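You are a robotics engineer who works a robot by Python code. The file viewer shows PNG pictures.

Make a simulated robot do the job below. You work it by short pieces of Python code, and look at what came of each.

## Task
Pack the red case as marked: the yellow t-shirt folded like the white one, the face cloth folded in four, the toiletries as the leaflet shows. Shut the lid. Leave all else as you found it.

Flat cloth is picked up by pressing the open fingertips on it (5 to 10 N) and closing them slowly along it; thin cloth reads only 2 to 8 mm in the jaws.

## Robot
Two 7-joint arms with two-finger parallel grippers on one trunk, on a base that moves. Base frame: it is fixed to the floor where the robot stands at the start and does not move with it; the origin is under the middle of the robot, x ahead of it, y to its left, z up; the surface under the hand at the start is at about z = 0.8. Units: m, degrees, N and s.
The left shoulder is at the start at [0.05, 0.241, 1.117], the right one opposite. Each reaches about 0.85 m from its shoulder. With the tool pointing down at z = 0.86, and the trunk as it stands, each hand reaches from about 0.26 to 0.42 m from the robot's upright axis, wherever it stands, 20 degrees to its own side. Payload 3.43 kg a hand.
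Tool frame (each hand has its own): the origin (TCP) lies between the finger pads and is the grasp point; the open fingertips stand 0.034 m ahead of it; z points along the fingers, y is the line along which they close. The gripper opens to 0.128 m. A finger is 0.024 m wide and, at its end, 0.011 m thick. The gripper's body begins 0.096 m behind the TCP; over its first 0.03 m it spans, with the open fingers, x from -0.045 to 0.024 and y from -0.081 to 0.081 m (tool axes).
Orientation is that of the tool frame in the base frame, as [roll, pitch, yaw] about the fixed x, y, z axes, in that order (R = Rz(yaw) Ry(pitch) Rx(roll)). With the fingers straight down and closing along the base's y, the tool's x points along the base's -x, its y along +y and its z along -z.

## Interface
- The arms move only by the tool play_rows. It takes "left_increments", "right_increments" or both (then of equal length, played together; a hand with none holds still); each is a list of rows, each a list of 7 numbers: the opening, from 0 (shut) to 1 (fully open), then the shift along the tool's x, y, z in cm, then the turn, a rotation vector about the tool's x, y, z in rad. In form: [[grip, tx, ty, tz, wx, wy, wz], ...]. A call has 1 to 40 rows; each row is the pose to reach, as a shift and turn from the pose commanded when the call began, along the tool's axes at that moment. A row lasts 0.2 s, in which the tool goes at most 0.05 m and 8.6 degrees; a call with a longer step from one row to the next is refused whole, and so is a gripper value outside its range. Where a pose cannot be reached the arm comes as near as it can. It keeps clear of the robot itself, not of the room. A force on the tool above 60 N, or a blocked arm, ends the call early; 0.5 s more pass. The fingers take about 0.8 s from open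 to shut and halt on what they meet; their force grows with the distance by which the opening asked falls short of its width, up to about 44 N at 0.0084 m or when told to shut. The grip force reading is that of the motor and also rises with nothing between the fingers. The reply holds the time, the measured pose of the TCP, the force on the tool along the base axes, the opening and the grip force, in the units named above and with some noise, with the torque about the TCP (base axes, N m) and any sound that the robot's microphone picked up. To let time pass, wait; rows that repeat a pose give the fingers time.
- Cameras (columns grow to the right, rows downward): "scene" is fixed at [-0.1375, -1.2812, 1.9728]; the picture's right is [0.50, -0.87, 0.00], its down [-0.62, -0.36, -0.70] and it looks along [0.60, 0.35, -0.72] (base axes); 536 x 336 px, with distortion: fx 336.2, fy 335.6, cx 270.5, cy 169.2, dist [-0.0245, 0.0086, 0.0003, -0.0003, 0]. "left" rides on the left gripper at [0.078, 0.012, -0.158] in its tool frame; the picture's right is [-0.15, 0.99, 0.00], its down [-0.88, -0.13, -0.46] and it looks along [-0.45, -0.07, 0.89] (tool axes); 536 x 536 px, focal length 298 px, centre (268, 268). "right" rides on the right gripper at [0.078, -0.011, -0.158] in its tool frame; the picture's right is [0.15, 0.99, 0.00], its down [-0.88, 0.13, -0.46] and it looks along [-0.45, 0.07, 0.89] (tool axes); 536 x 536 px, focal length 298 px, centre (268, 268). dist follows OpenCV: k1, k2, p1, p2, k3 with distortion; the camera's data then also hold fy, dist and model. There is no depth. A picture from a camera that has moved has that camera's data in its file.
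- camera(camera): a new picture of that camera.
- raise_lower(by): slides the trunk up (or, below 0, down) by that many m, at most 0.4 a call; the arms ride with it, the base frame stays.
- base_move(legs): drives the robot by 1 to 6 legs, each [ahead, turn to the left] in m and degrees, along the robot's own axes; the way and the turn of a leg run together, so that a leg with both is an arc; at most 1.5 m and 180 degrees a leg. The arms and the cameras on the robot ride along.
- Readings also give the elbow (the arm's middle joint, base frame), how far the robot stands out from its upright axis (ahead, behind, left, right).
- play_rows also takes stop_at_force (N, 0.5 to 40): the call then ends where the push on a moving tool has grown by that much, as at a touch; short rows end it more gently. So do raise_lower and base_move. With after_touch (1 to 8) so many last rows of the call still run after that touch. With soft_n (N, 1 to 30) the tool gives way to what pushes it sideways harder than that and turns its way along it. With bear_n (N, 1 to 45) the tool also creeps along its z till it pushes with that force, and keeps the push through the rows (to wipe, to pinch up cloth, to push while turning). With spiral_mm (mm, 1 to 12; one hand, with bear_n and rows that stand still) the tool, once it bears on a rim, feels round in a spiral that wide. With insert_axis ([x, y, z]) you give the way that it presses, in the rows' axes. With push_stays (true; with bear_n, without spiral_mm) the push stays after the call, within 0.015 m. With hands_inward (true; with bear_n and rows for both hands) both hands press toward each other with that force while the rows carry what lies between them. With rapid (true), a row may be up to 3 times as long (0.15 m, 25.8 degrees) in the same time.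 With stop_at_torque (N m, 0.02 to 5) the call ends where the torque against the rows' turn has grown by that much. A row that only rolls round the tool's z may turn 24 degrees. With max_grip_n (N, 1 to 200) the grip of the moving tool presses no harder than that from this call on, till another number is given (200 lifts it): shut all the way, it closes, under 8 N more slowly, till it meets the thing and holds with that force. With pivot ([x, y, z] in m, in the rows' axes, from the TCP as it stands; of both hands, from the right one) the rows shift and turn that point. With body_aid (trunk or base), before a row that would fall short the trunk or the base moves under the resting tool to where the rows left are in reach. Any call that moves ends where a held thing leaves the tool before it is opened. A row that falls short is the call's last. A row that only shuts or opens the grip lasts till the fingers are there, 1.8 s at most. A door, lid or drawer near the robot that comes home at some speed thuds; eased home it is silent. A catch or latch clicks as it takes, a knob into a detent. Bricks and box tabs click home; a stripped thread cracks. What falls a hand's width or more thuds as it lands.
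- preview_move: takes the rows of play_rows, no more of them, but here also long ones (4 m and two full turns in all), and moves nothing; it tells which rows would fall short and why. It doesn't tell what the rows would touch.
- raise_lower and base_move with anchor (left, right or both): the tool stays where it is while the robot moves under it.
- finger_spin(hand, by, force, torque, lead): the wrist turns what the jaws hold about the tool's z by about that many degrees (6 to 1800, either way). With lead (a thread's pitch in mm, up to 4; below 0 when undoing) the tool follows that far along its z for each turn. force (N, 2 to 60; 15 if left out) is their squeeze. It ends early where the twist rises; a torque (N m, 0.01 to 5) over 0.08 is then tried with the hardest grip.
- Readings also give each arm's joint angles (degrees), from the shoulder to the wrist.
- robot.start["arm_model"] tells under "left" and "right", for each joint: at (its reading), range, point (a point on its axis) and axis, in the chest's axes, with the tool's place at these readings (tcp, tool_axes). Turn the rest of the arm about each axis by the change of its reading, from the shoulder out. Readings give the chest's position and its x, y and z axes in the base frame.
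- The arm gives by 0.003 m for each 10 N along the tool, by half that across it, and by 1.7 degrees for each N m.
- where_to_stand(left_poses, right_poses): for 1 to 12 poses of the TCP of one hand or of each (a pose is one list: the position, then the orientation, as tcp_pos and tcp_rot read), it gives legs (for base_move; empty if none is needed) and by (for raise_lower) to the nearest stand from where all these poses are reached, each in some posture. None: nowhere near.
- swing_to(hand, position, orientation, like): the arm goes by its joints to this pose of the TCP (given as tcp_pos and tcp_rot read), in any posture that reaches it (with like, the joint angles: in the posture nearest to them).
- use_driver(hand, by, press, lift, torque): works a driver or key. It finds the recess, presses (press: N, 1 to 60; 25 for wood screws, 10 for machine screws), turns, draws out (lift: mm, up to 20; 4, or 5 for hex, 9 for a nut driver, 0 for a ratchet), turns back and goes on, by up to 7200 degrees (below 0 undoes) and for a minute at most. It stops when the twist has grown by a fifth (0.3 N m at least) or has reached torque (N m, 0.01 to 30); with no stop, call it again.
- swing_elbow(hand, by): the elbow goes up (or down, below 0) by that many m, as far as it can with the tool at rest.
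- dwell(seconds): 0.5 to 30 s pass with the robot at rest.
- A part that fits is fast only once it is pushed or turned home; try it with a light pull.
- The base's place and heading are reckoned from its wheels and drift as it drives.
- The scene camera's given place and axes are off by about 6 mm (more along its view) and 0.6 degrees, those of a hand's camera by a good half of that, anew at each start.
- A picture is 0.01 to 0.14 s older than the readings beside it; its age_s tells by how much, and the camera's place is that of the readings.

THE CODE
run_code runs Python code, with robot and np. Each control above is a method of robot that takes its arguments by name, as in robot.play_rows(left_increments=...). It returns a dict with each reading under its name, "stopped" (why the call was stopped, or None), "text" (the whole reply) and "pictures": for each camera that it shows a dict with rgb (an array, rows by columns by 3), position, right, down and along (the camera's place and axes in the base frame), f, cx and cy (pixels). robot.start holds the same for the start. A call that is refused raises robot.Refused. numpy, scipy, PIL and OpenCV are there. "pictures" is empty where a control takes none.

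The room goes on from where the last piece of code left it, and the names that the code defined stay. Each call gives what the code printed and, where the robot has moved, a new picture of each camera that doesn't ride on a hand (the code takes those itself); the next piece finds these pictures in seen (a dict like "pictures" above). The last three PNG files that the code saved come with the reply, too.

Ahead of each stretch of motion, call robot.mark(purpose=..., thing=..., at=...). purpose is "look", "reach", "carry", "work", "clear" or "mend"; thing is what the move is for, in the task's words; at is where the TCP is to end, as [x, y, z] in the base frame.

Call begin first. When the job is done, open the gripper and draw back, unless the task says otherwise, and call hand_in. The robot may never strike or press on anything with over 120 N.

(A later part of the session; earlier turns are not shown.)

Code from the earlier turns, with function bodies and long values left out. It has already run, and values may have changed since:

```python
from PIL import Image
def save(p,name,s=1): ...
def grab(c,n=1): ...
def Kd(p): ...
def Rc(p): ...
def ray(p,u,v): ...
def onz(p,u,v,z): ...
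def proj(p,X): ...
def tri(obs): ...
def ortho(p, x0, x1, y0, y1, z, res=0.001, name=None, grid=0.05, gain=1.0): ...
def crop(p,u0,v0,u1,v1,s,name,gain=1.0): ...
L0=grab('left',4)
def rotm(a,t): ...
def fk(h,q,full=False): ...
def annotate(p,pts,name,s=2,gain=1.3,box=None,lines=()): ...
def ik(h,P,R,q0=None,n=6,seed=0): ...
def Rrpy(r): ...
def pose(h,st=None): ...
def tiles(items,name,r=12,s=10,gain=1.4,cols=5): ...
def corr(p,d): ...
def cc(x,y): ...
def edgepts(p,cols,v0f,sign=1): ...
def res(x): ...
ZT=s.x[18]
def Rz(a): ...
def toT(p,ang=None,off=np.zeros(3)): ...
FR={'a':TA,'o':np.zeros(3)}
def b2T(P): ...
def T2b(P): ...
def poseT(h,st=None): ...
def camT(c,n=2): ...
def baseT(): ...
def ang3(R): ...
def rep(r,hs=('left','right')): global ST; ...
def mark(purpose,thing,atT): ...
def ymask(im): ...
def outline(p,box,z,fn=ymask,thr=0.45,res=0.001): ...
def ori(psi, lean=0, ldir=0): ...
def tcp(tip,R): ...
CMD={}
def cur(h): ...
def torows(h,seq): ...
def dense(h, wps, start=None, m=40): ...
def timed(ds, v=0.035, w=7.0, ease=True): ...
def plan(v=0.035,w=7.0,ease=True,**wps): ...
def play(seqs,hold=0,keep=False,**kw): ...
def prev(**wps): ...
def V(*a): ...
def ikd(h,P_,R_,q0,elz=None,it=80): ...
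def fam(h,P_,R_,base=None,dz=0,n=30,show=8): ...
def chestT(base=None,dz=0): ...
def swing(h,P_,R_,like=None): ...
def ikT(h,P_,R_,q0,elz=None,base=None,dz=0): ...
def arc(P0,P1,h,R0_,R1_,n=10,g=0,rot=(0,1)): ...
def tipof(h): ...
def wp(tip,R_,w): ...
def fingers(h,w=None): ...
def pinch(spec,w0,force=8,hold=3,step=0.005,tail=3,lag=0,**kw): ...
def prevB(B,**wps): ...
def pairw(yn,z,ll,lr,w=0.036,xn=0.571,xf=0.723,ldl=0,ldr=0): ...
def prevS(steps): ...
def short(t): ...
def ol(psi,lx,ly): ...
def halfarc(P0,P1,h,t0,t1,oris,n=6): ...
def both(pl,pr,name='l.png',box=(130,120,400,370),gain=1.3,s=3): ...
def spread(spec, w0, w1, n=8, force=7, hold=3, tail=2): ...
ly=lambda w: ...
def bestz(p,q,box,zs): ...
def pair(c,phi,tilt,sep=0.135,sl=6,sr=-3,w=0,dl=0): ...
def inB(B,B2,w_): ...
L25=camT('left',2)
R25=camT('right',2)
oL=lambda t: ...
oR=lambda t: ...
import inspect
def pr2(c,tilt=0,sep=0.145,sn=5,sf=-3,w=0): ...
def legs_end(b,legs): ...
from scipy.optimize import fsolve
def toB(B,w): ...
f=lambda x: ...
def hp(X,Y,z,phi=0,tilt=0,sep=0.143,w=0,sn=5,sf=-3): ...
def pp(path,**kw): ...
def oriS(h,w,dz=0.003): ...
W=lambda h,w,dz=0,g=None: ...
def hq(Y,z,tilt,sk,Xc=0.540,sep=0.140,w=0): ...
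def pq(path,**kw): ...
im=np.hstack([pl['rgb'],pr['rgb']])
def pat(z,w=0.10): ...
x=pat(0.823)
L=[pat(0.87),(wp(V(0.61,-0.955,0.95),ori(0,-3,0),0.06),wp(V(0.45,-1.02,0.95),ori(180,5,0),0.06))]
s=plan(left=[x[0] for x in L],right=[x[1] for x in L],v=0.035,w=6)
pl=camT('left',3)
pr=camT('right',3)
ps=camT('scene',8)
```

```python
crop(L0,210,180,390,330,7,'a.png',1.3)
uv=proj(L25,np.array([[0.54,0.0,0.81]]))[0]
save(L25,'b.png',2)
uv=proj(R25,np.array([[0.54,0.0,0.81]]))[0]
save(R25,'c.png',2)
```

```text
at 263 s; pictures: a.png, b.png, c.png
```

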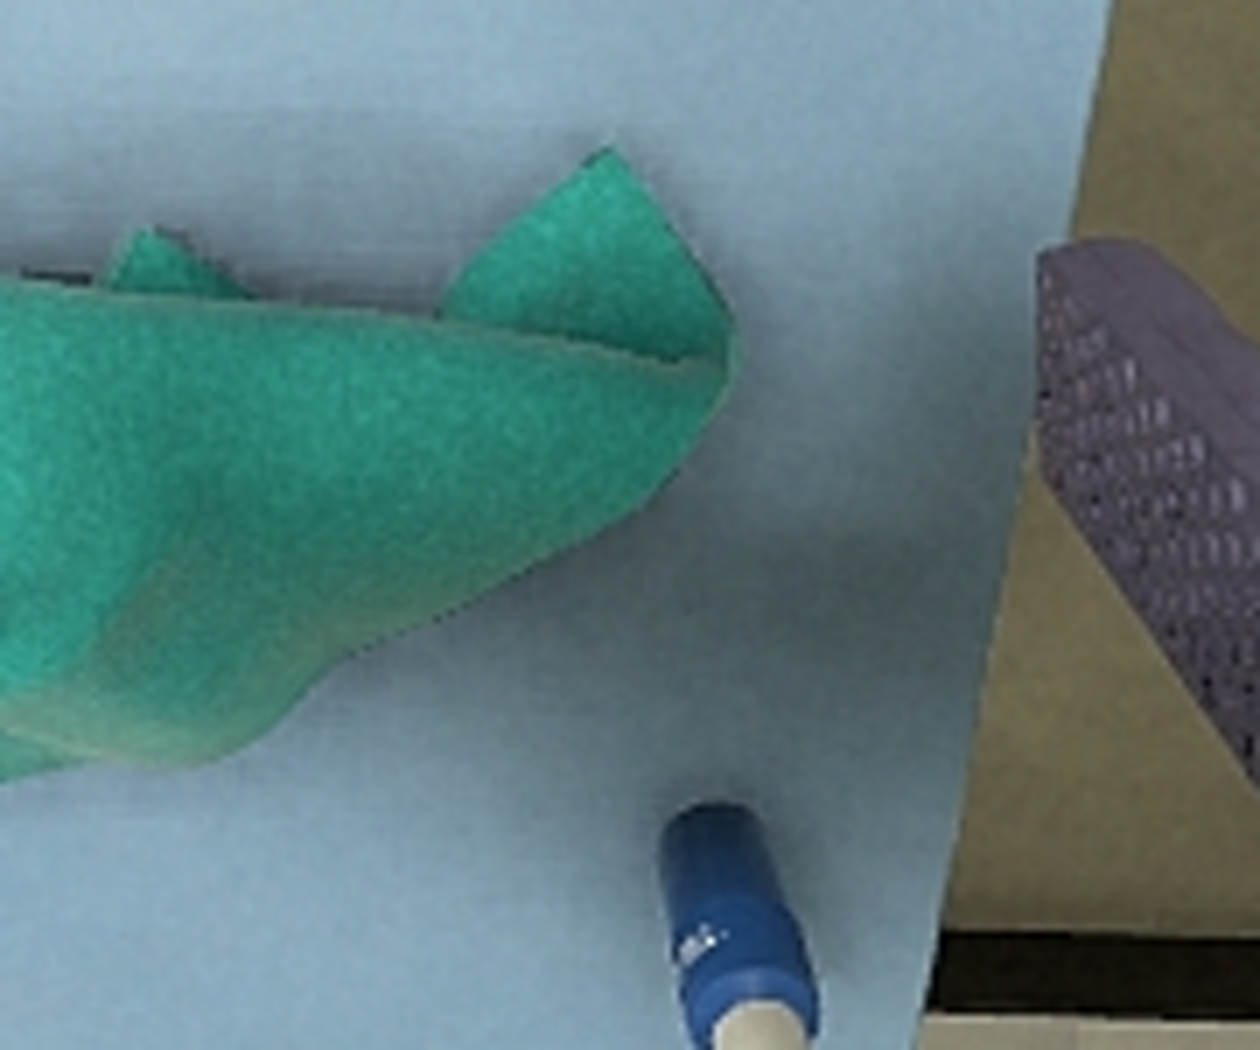

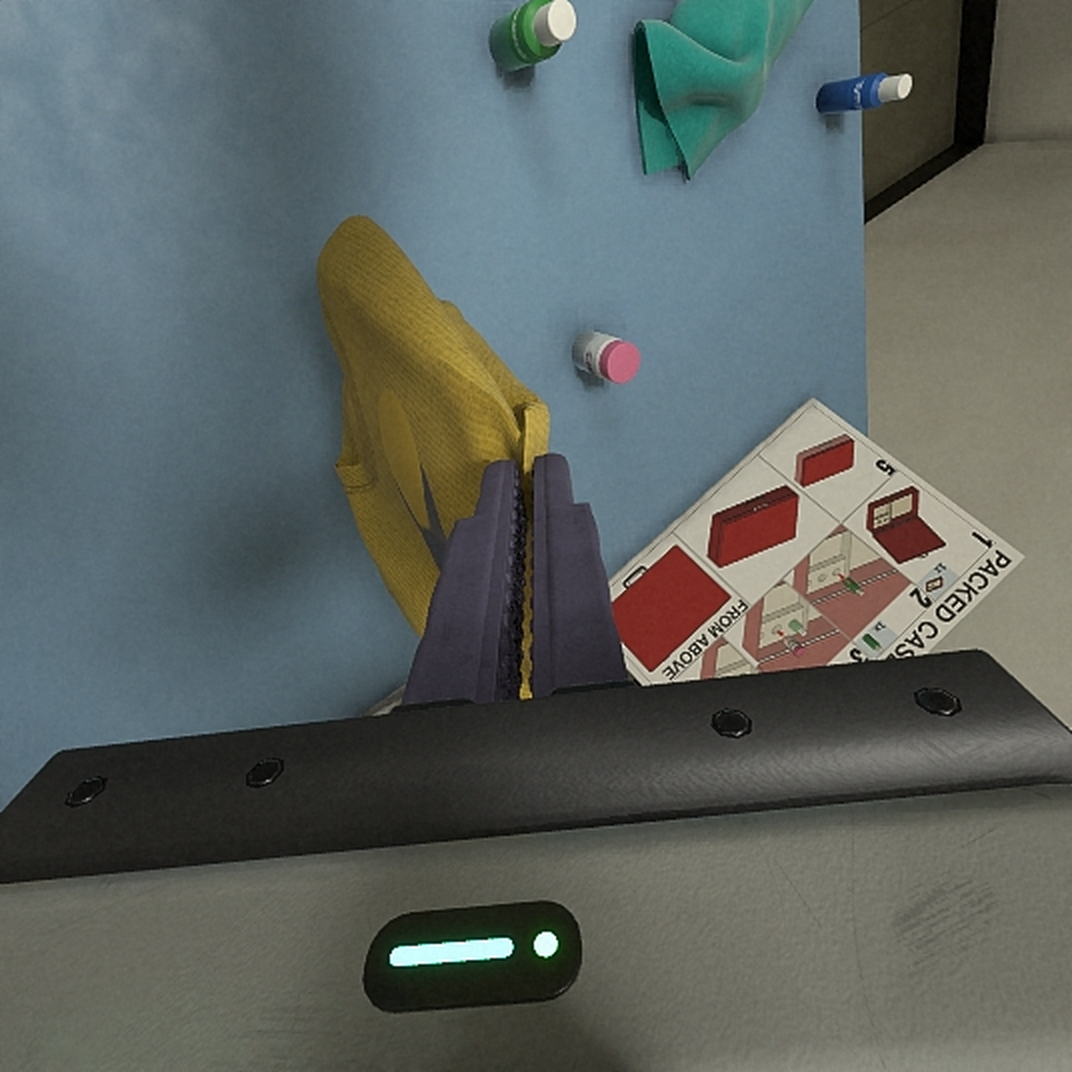

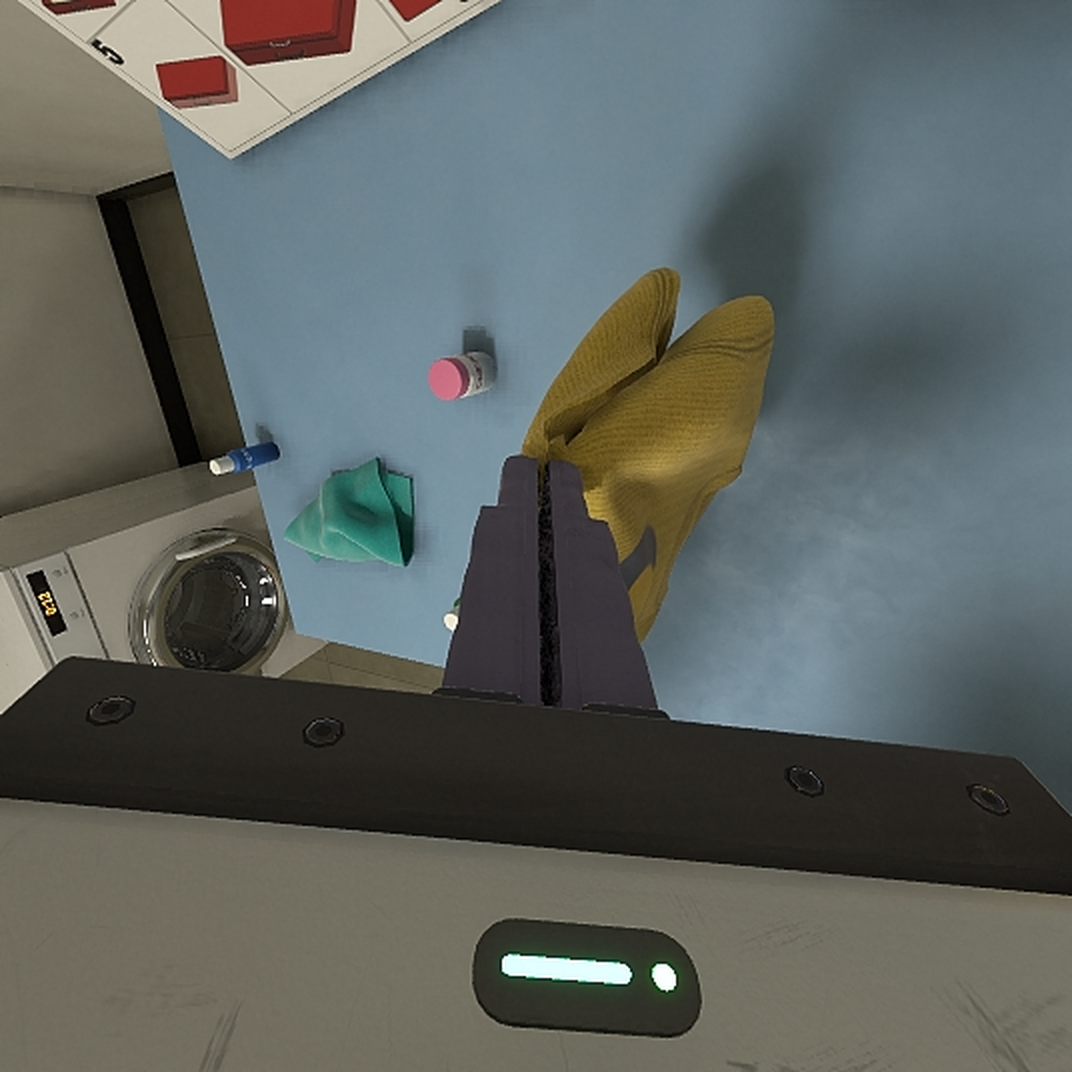

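```python
B2=(0.112,-0.27,30)
b=baseT()
f=lambda x:[[-0.13,-b[2]],[0,x[0]],[x[1],0],[0.13,B2[2]-x[0]]]
x=fsolve(lambda x:(legs_end(b,f(x))-B2)[:2],[85,0.45]);legs=[[float(a),float(c)] for a,c in f(x)];print(legs,[np.round(legs_end(b,legs[:i+1]),3).tolist() for i in range(4)])
mark('reach','face cloth',V(0.47,0.07,0.98))
r=robot.base_move(legs=legs);CMD.clear();rep(r,['left','right'])
pl=camT('left',3);pr=camT('right',3);ps=camT('scene',3)
LF1,RF1=pl,pr
ortho(pl,0.38,0.74,-0.25,0.20,ZT+0.002,0.0004,'a.png',gain=1.2);ortho(pr,0.38,0.74,-0.25,0.20,ZT+0.002,0.0004,'b.png',gain=1.2)
```

```text
[[-0.13, 25.3465], [0.0, 85.21231939928866], [0.4531202389961369, 0.0], [0.13, -55.21231939928866]] [[0.007, -0.827, 0.0], [0.007, -0.827, 85.212], [0.045, -0.376, 85.212], [0.112, -0.27, 30.0]]
t 273.5 stopped None base [ 0.1081 -0.2705 30.2535] chest z 1.1162
  left [0.4622 0.0632 0.9833] yaw,leanX,leanY [55.4 -1.8 -2.5] F [ 0.8 -0.4 -1.3] w 0.0602 g 0.0 q [119.1, 24.4, -112.9, 87.5, -59.9, 82.8, 80.5]
  right [ 0.4221 -0.1091  0.9833] yaw,leanX,leanY [-124.4    2.9    4. ] F [ 0.3 -2.  -0.9] w 0.0602 g 0.1 q [99.3, 18.9, -79.7, 112.2, -81.4, 97.1, -110.8]
  >> stops so far: 2
at 274 s; pictures: scene, a.png, b.png
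```

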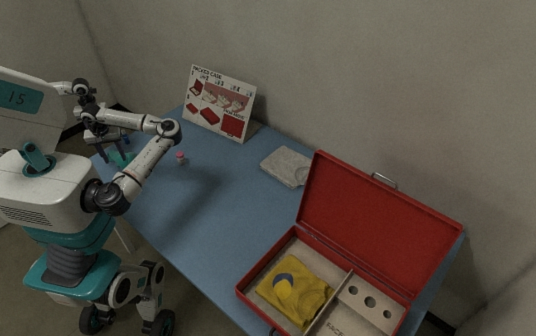

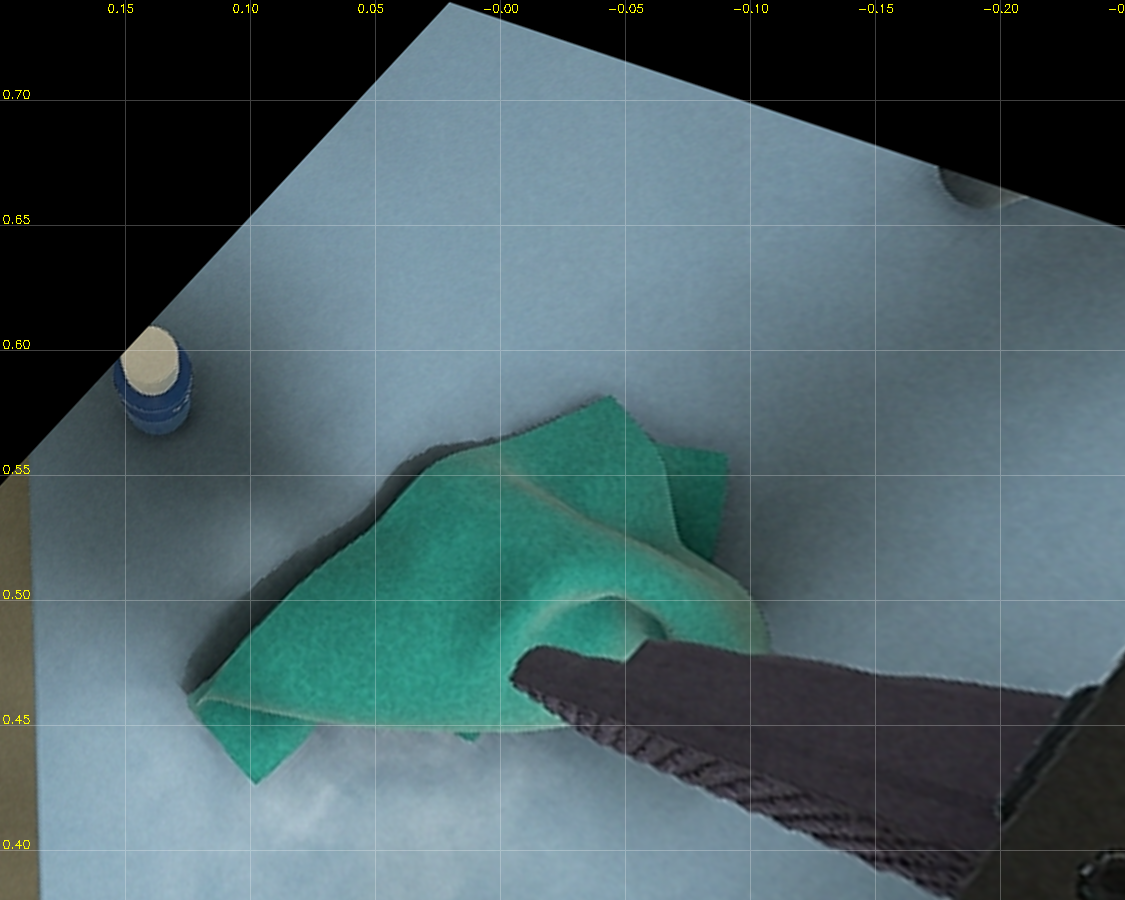

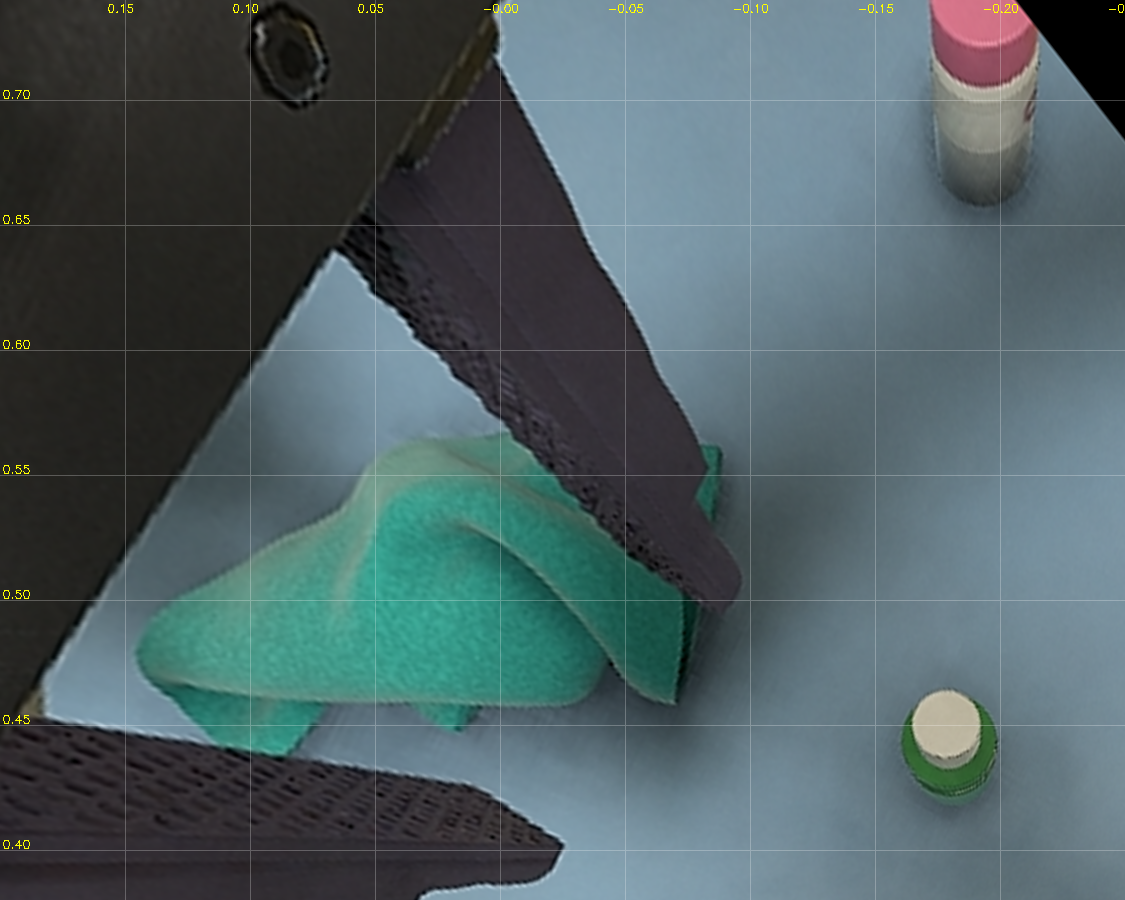

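```python
def rereg(old,new):
    A=np.array(old,float);Bm=np.array(new,float);ca,cb=A.mean(0),Bm.mean(0);H=(A-ca).T@(Bm-cb)
    d=np.arctan2(H[0,1]-H[1,0],H[0,0]+H[1,1]) if len(A)>1 else 0.
    Rd=Rz(d);t=V(*cb,0)-Rd@V(*ca,0)
    FR['o']=Rd@FR['o']+t;FR['a']=FR['a']-d;CMD.clear()
    print('rot',np.degrees(d),'res',np.round((A@Rd[:2,:2].T+t[:2]-Bm)*1000,1).tolist(),baseT())
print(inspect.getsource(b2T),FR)
rereg([(0.578,0.138),(0.675,-0.193),(0.432,-0.180),(0.427,0.098)],[(0.603,0.130),(0.697,-0.200),(0.450,-0.184),(0.456,0.09)])
pl=camT('left',6);pr=camT('right',6);LF1,RF1=pl,pr
uv=proj(pl,np.array([[0.54,0.01,0.82]]))[0];print(uv)
crop(pl,int(uv[0])-110,int(uv[1])-110,int(uv[0])+110,int(uv[1])+110,6,'a.png',1.3)
uv=proj(pr,np.array([[0.54,0.01,0.82]]))[0];print(uv)
crop(pr,int(uv[0])-90,int(uv[1])-70,int(uv[0])+90,int(uv[1])+70,7,'b.png',1.3)
crop(L25,300,0,440,110,9,'c.png',1.3)
```

```text
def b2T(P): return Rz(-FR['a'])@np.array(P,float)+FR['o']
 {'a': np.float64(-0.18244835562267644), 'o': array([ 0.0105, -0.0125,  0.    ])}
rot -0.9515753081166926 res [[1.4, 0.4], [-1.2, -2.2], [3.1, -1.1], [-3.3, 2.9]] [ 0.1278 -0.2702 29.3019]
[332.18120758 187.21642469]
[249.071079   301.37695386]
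at 274 s; pictures: a.png, b.png, c.png
```

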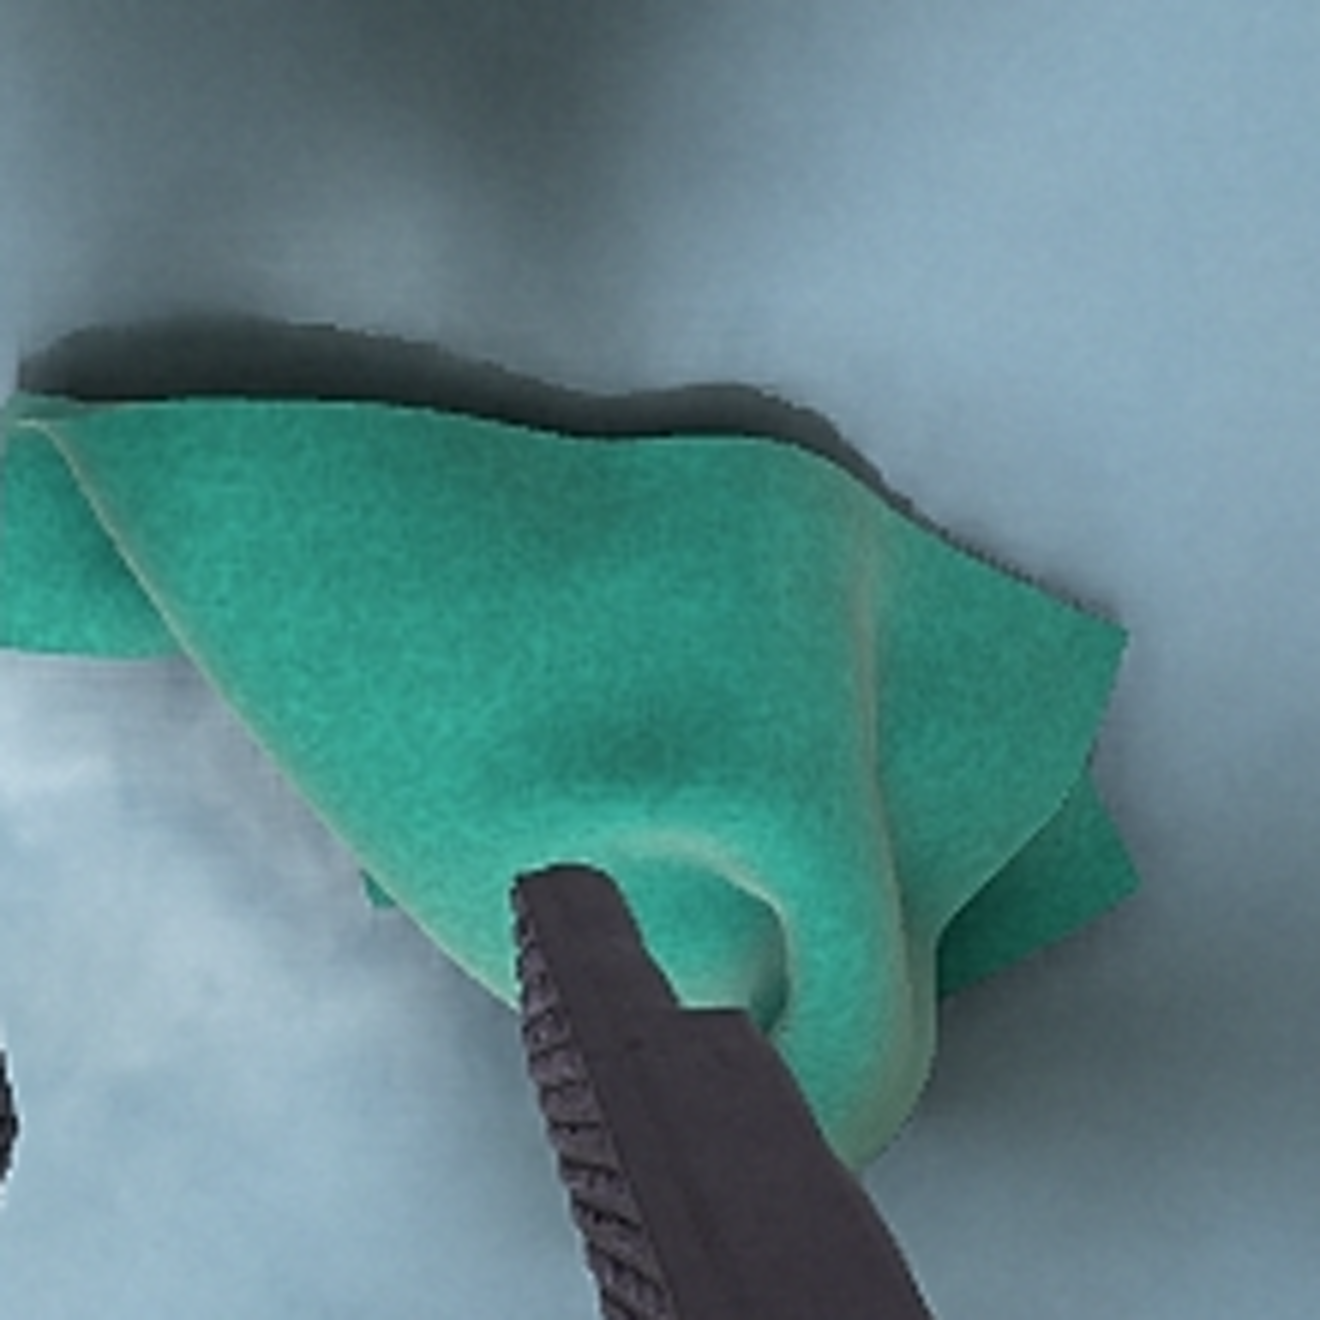

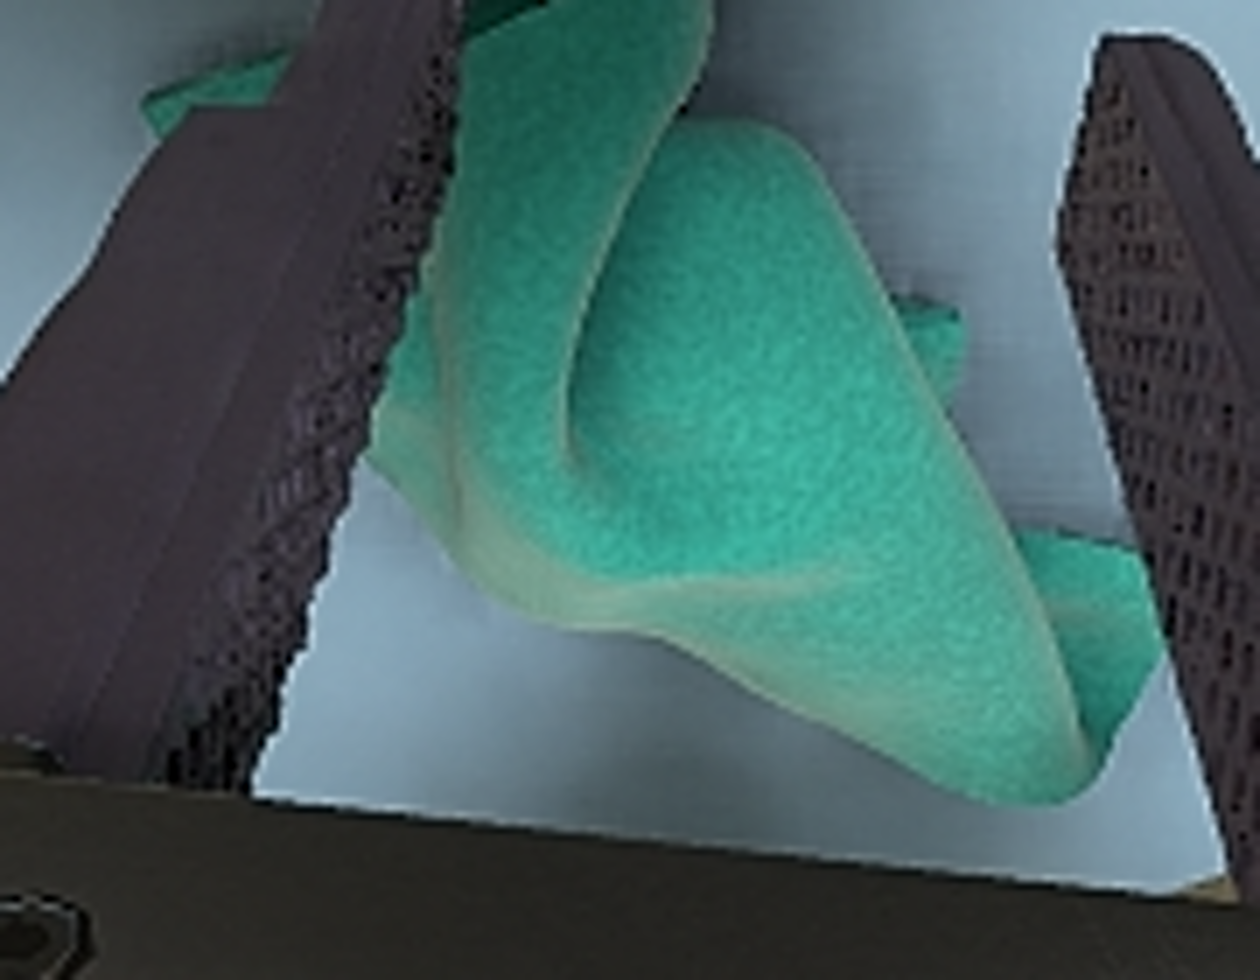

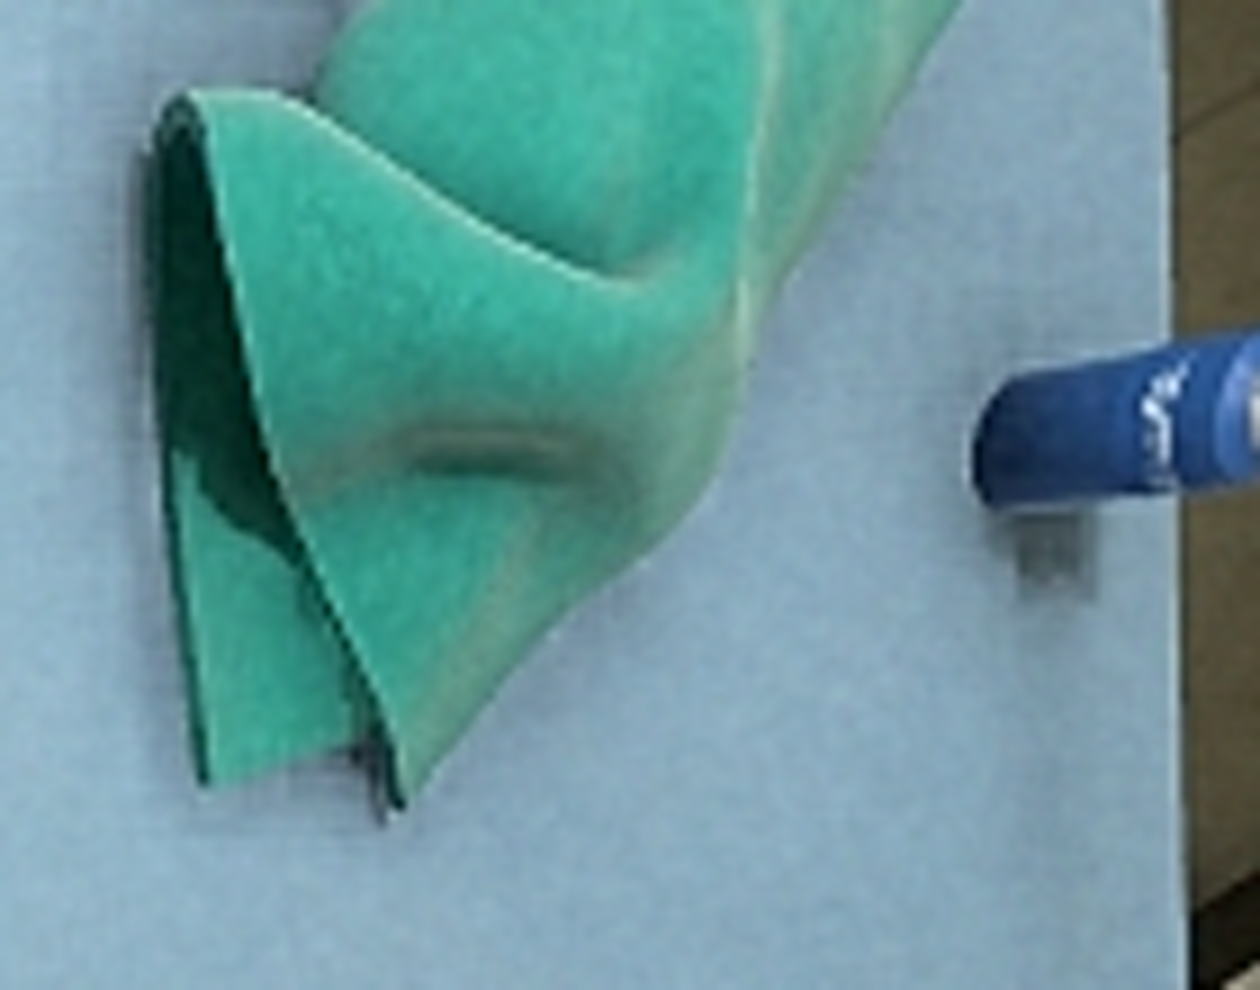

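```python
def hd(a): return V(np.cos(np.radians(a)),np.sin(np.radians(a)),0)
C1=V(0.4535,0.092,0);C3=V(0.604,-0.053,0)
a1=-3;a3=148
RL=ori(a1+90,3,a1);RR=ori(a3+90,3,a3)
mark('reach','face cloth (two corners)',V(0.46,0.092,0.838))
s=plan(left=[wp(C1+hd(a1)*0.002+V(0,0,0.865),RL,0.03)],right=[wp(V(0.56,-0.07,0.92),RR,0.04),wp(C3+hd(a3)*0.008+V(0,0,0.865),RR,0.03)],v=0.035,w=7)
print(len(s['left']),prev(**s)[:300])
r=play(s,keep=True)
pl=camT('left',4);pr=camT('right',4);LF2,RF2=pl,pr
ortho(pl,0.42,0.54,0.0,0.15,ZT+0.002,0.00015,'a.png',grid=0.01,gain=1.2);ortho(pr,0.52,0.65,-0.12,0.03,ZT+0.002,0.00015,'b.png',grid=0.01,gain=1.2)
ortho(LF1,0.52,0.65,-0.12,0.03,ZT+0.002,0.00015,'c.png',grid=0.01,gain=1.2)
print(pl['position'],pr['position'],LF1['position'])
```

```text
8 every row is in reach
t 275.9 stopped None base [ 0.128  -0.2702 29.3019] chest z 1.1162
  left [0.4541 0.0917 0.8988] yaw,leanX,leanY [87.1  3.  -0.4] F [ 1.3 -0.2 -0.1] w 0.029 g 0.1 q [118.1, 33.1, -123.5, 102.5, -70.8, 66.7, 117.0]
  right [ 0.5992 -0.0502  0.8987] yaw,leanX,leanY [-121.9   -2.6    1.6] F [ 1.2 -1.3 -2.4] w 0.0308 g 0.1 q [89.3, 13.5, -85.5, 72.3, -89.2, 92.5, -150.0]
  >> left joints allow a turn about the tool's z of: [290.0, -60.0]
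  >> right joints allow a turn about the tool's z of: [320.0, -20.0]
  >> stops so far: 2
   err left [ 0.4 -0.3 -0.2] mm 0.2 deg; rows 8
   err right [ 0.5 -0.5 -0.3] mm 0.1 deg; rows 8
[0.46272188 0.16961584 1.0560863 ] [ 0.57588337 -0.12741883  1.05250073] [0.5477644  0.11976182 1.13580756]
at 276 s; pictures: scene, a.png, b.png, c.png
```

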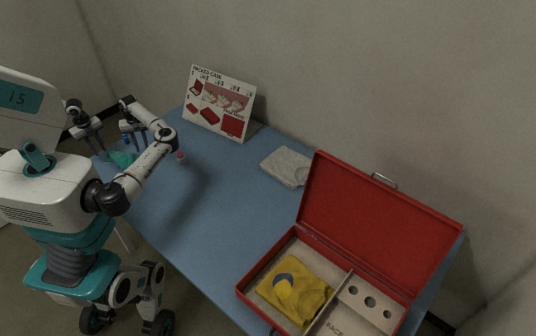

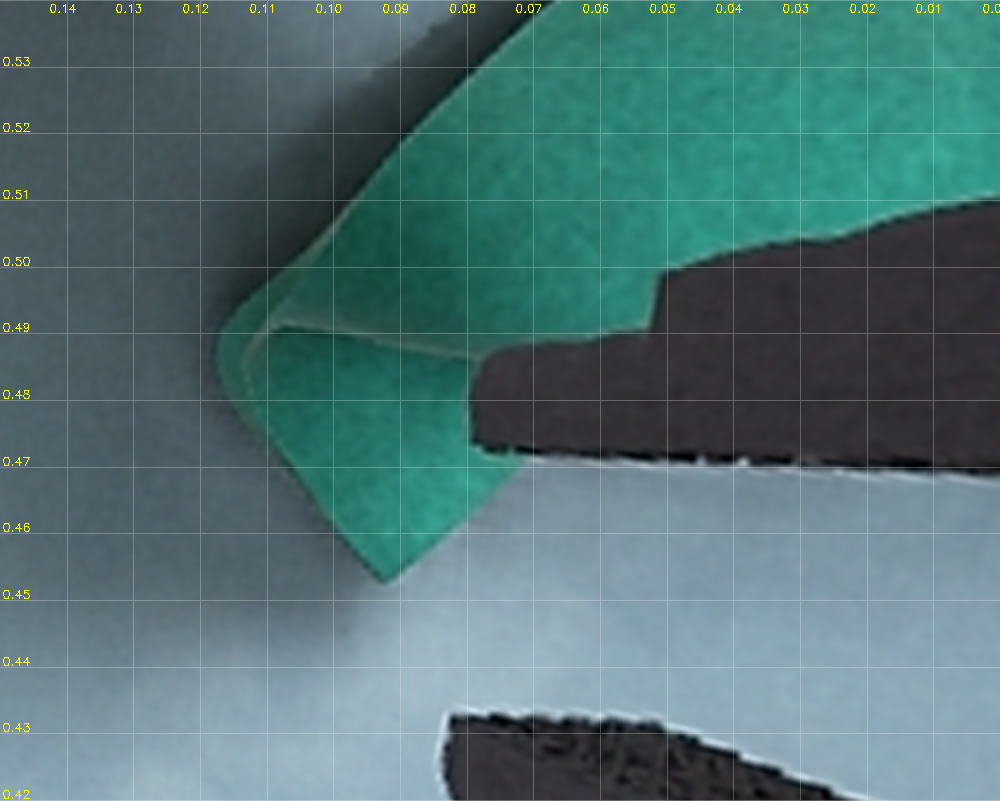

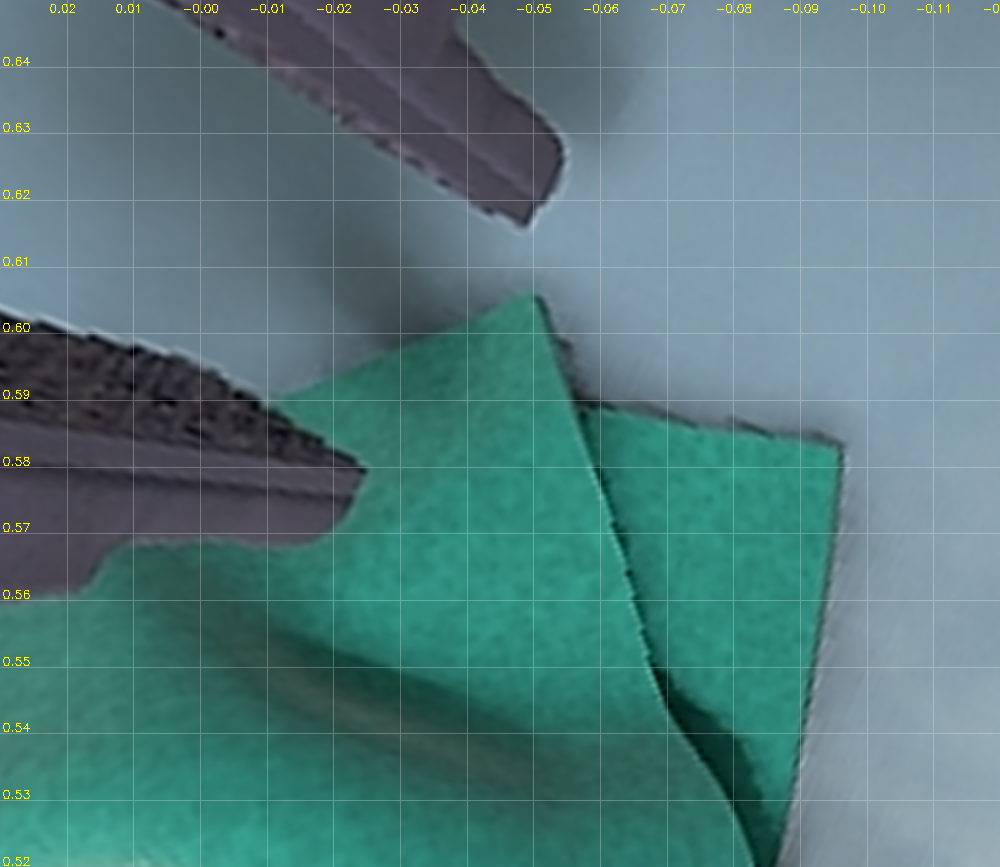

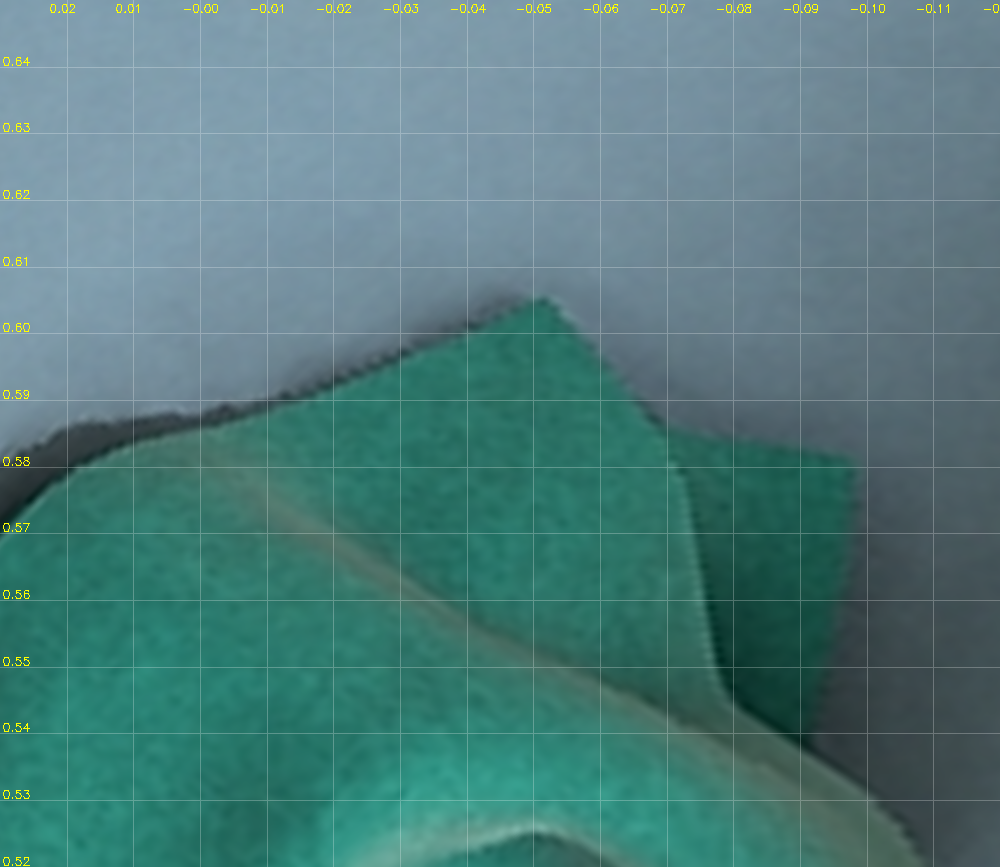

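```python
def edgepinch(spec,w0,force=7,z0=0.808,up=0.025,go=True):
    # spec: hand -> (inner face xy, inward heading, psi, dz, extra lean (deg, dir))
    def W(h,w,dzz=0):
        I,a,psi,dz,(el,ed)=spec[h];ww=max(w,0.013)
        t=np.degrees(np.arctan(dz/(ww+0.011)));aa=np.radians(a)
        R_=rotm([np.sin(aa),-np.cos(aa),0],np.radians(t))@ori(psi,el,ed)
        return wp(V(I[0],I[1],(z0[h] if isinstance(z0,dict) else z0)+dzz)-hd(a)*max(w,0.005)/2,R_,w)
    s=plan(v=0.022,w=6,**{h:[W(h,w0,up),W(h,w0)] for h in spec})
    t=prev(**s);print(t[:200])
    if not t.startswith('every') or not go: return
    play(s,keep=True)
    n=int(np.ceil((w0-0.013)/0.005));ws=list(np.linspace(w0,0.013,n+1)[1:])+[0]*3
    r=play({h:[W(h,w0)]*3+[W(h,w) for w in ws] for h in spec},bear_n=force)
    for h in spec:
        P_,R_=poseT(h);CMD[h]=(P_+R_[:,2]*0.003,W(h,0)[1]);print(tipof(h))
    return r
C1=V(0.4525,0.092,0);C3=V(0.6055,-0.051,0);a1=-3;a3=155
r=edgepinch({'left':(C1+hd(a1)*0.022,a1,a1+90,0.0025,(0,0)),'right':(C3+hd(a3)*0.020,a3,a3+90,0.005,(0,0))},0.030,z0={'left':0.806,'right':0.808})
pl=camT('left',2);pr=camT('right',2)
both(pl,pr,'a.png')
```

```text
every row is in reach
t 277.5 stopped None base [ 0.128  -0.2702 29.3019] chest z 1.1169
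  left [0.4579 0.0914 0.8399] yaw,leanX,leanY [87.1  3.3  0. ] F [ 1.4 -1.1 -0.7] w 0.029 g 0.1 q [112.3, 30.8, -127.3, 101.7, -76.5, 59.6, 119.5]
  right [ 0.6055 -0.0506  0.8415] yaw,leanX,leanY [-114.9   -6.4    3.2] F [ 1.3 -1.2  0.9] w 0.0308 g 0.6 q [83.1, 14.1, -86.4, 68.7, -90.2, 86.9, -161.7]
  >> left joints allow a turn about the tool's z of: [290.0, -60.0]
  >> right joints allow a turn about the tool's z of: [330.0, -10.0]
  >> stops so far: 2
   err left [ 0.5 -0.3 -0. ] mm 0.3 deg; rows 5
   err right [ 0.8 -0.  -0.2] mm 0.3 deg; rows 5
t 279.8 stopped None base [ 0.1279 -0.2702 29.3019] chest z 1.1169
  left [0.4688 0.0904 0.8361] yaw,leanX,leanY [86.9  6.3 -0.1] F [-1.7 -0.3  7.3] w 0.0024 g 43.8 q [111.5, 31.0, -127.2, 101.7, -79.1, 56.7, 120.5]
  right [ 0.5954 -0.0464  0.8386] yaw,leanX,leanY [-114.9  -10.5    4.9] F [ 3.6 -1.5  5.4] w 0.0024 g 44.1 q [81.5, 14.2, -84.8, 67.4, -87.6, 86.3, -163.5]
  >> left joints allow a turn about the tool's z of: [290.0, -60.0]
  >> right joints allow a turn about the tool's z of: [330.0, 0.0]
  >> stops so far: 2
   err left [ 0.3 -0.7 -3.7] mm 0.4 deg; rows 10
   err right [-0.5  0.1 -2.7] mm 0.2 deg; rows 10
[0.47253542 0.0903509  0.80230553]
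[ 0.58925935 -0.04350752  0.80529449]
at 280 s; pictures: scene, a.png
```

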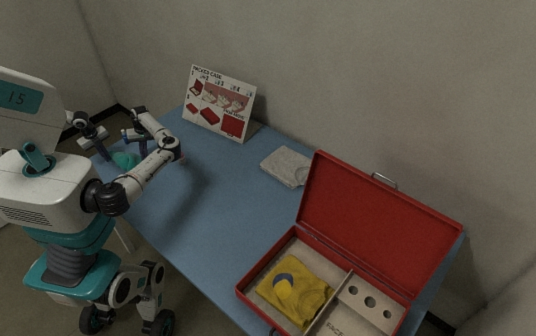

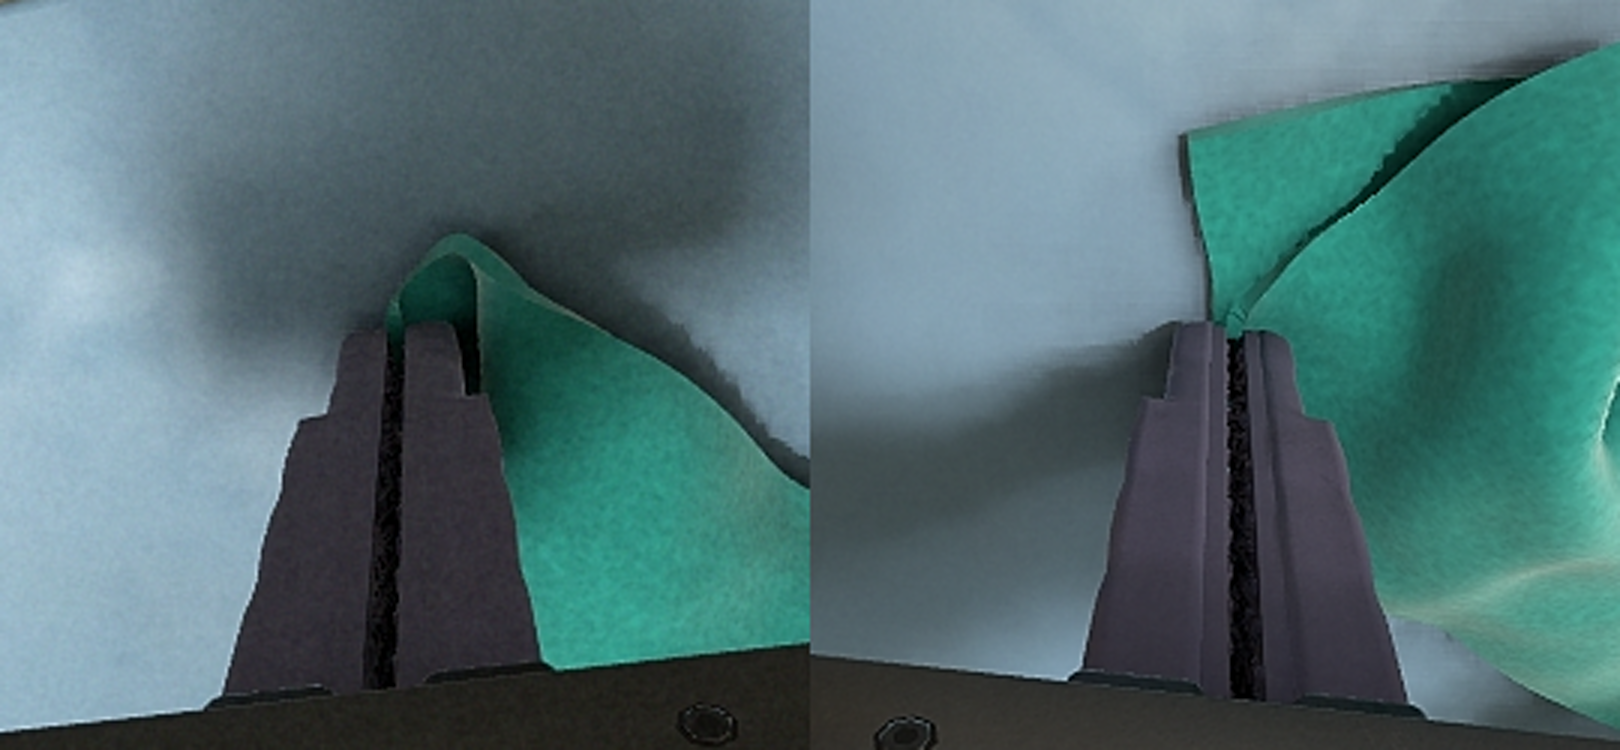

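```python
def cur(c,n,sep,z,pl_=100,pr_=228,lean=0,w=0):
    e=hd(n+90);c=V(c[0],c[1],z)
    return wp(c+e*sep/2,ori(n+pl_,lean,n),w),wp(c-e*sep/2,ori(n+pr_,lean,n),w)
def pc(L,**kw): return plan(left=[x[0] for x in L],right=[x[1] for x in L],**kw)
mark('work','face cloth (lift and spread)',V(0.50,0.0,1.10))
L=[cur((0.528,0.020),38,0.178,0.88,55,205),cur((0.515,0.008),26,0.185,0.98,76,216),cur((0.505,-0.002),15,0.19,1.07,95,226)]
s=pc(L,v=0.03,w=6);print(len(s['left']),prev(**s)[:300])
r=play(s,keep=True)
pl=camT('left',2);pr=camT('right',2);ps=camT('scene',3)
im=np.hstack([pl['rgb'],pr['rgb']]);Image.fromarray(im.astype(np.uint8)).resize((1608,804),Image.LANCZOS).save('a.png')
crop(ps,50,70,200,200,7,'b.png',1.6)
```

```text
Traceback (most recent call last):
  File "code104", line 7, in <module>
    s=pc(L,v=0.03,w=6);print(len(s['left']),prev(**s)[:300])
  File "code104", line 4, in pc
    def pc(L,**kw): return plan(left=[x[0] for x in L],right=[x[1] for x in L],**kw)
                           ~~~~^^^^^^^^^^^^^^^^^^^^^^^^^^^^^^^^^^^^^^^^^^^^^^^^^^^^^
  File "code11", line 41, in plan
    d=dense(h,x,m=40*L//len(x) if L%len(x)==0 else 40)
  File "code11", line 19, in dense
    P0,R0_=start[:2] if start else cur(h); W=[(P0,R0_,start[2] if start else GR[h])]+list(wps)
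                                   ~~~^^^
TypeError: cur() missing 3 required positional arguments: 'n', 'sep', and 'z'
at 280 s; pictures: none, as the robot has not moved
```

```python
curtain=cur
def cur(h): return CMD[h] if h in CMD else poseT(h)
s=pc(L,v=0.03,w=6);t=prev(**s);print(len(s['left']),t[:300])
if t.startswith('every'):
    r=play(s,keep=True)
    pl=camT('left',2);pr=camT('right',2);ps=camT('scene',3)
    im=np.hstack([pl['rgb'],pr['rgb']]);Image.fromarray(im.astype(np.uint8)).resize((1608,804),Image.LANCZOS).save('a.png')
    crop(ps,50,70,200,200,7,'b.png',1.6)
```

```text
12 every row is in reach
t 282.6 stopped None base [ 0.128  -0.2702 29.3019] chest z 1.1161
  left [0.4807 0.0899 1.1028] yaw,leanX,leanY [109.9   0.2  -0. ] F [ 0.9  1.2 -1.8] w 0.0024 g 44.1 q [133.0, 23.5, -116.0, 77.7, -51.1, 93.2, 126.9]
  right [ 0.5305 -0.0943  1.1047] yaw,leanX,leanY [-1.189e+02 -3.000e-01  1.000e-01] F [ 2.6  1.  -2.6] w 0.0024 g 44.4 q [116.5, 15.5, -85.1, 80.0, -65.9, 105.3, -142.8]
  >> left joints allow a turn about the tool's z of: [310.0, -60.0]
  >> right joints allow a turn about the tool's z of: [350.0, -30.0]
  >> stops so far: 2
   err left [ 0.2  0.1 -1.2] mm 0.2 deg; rows 12
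   err right [ 1.  -0.5  0.7] mm 0.3 deg; rows 12
at 283 s; pictures: scene, a.png, b.png
```

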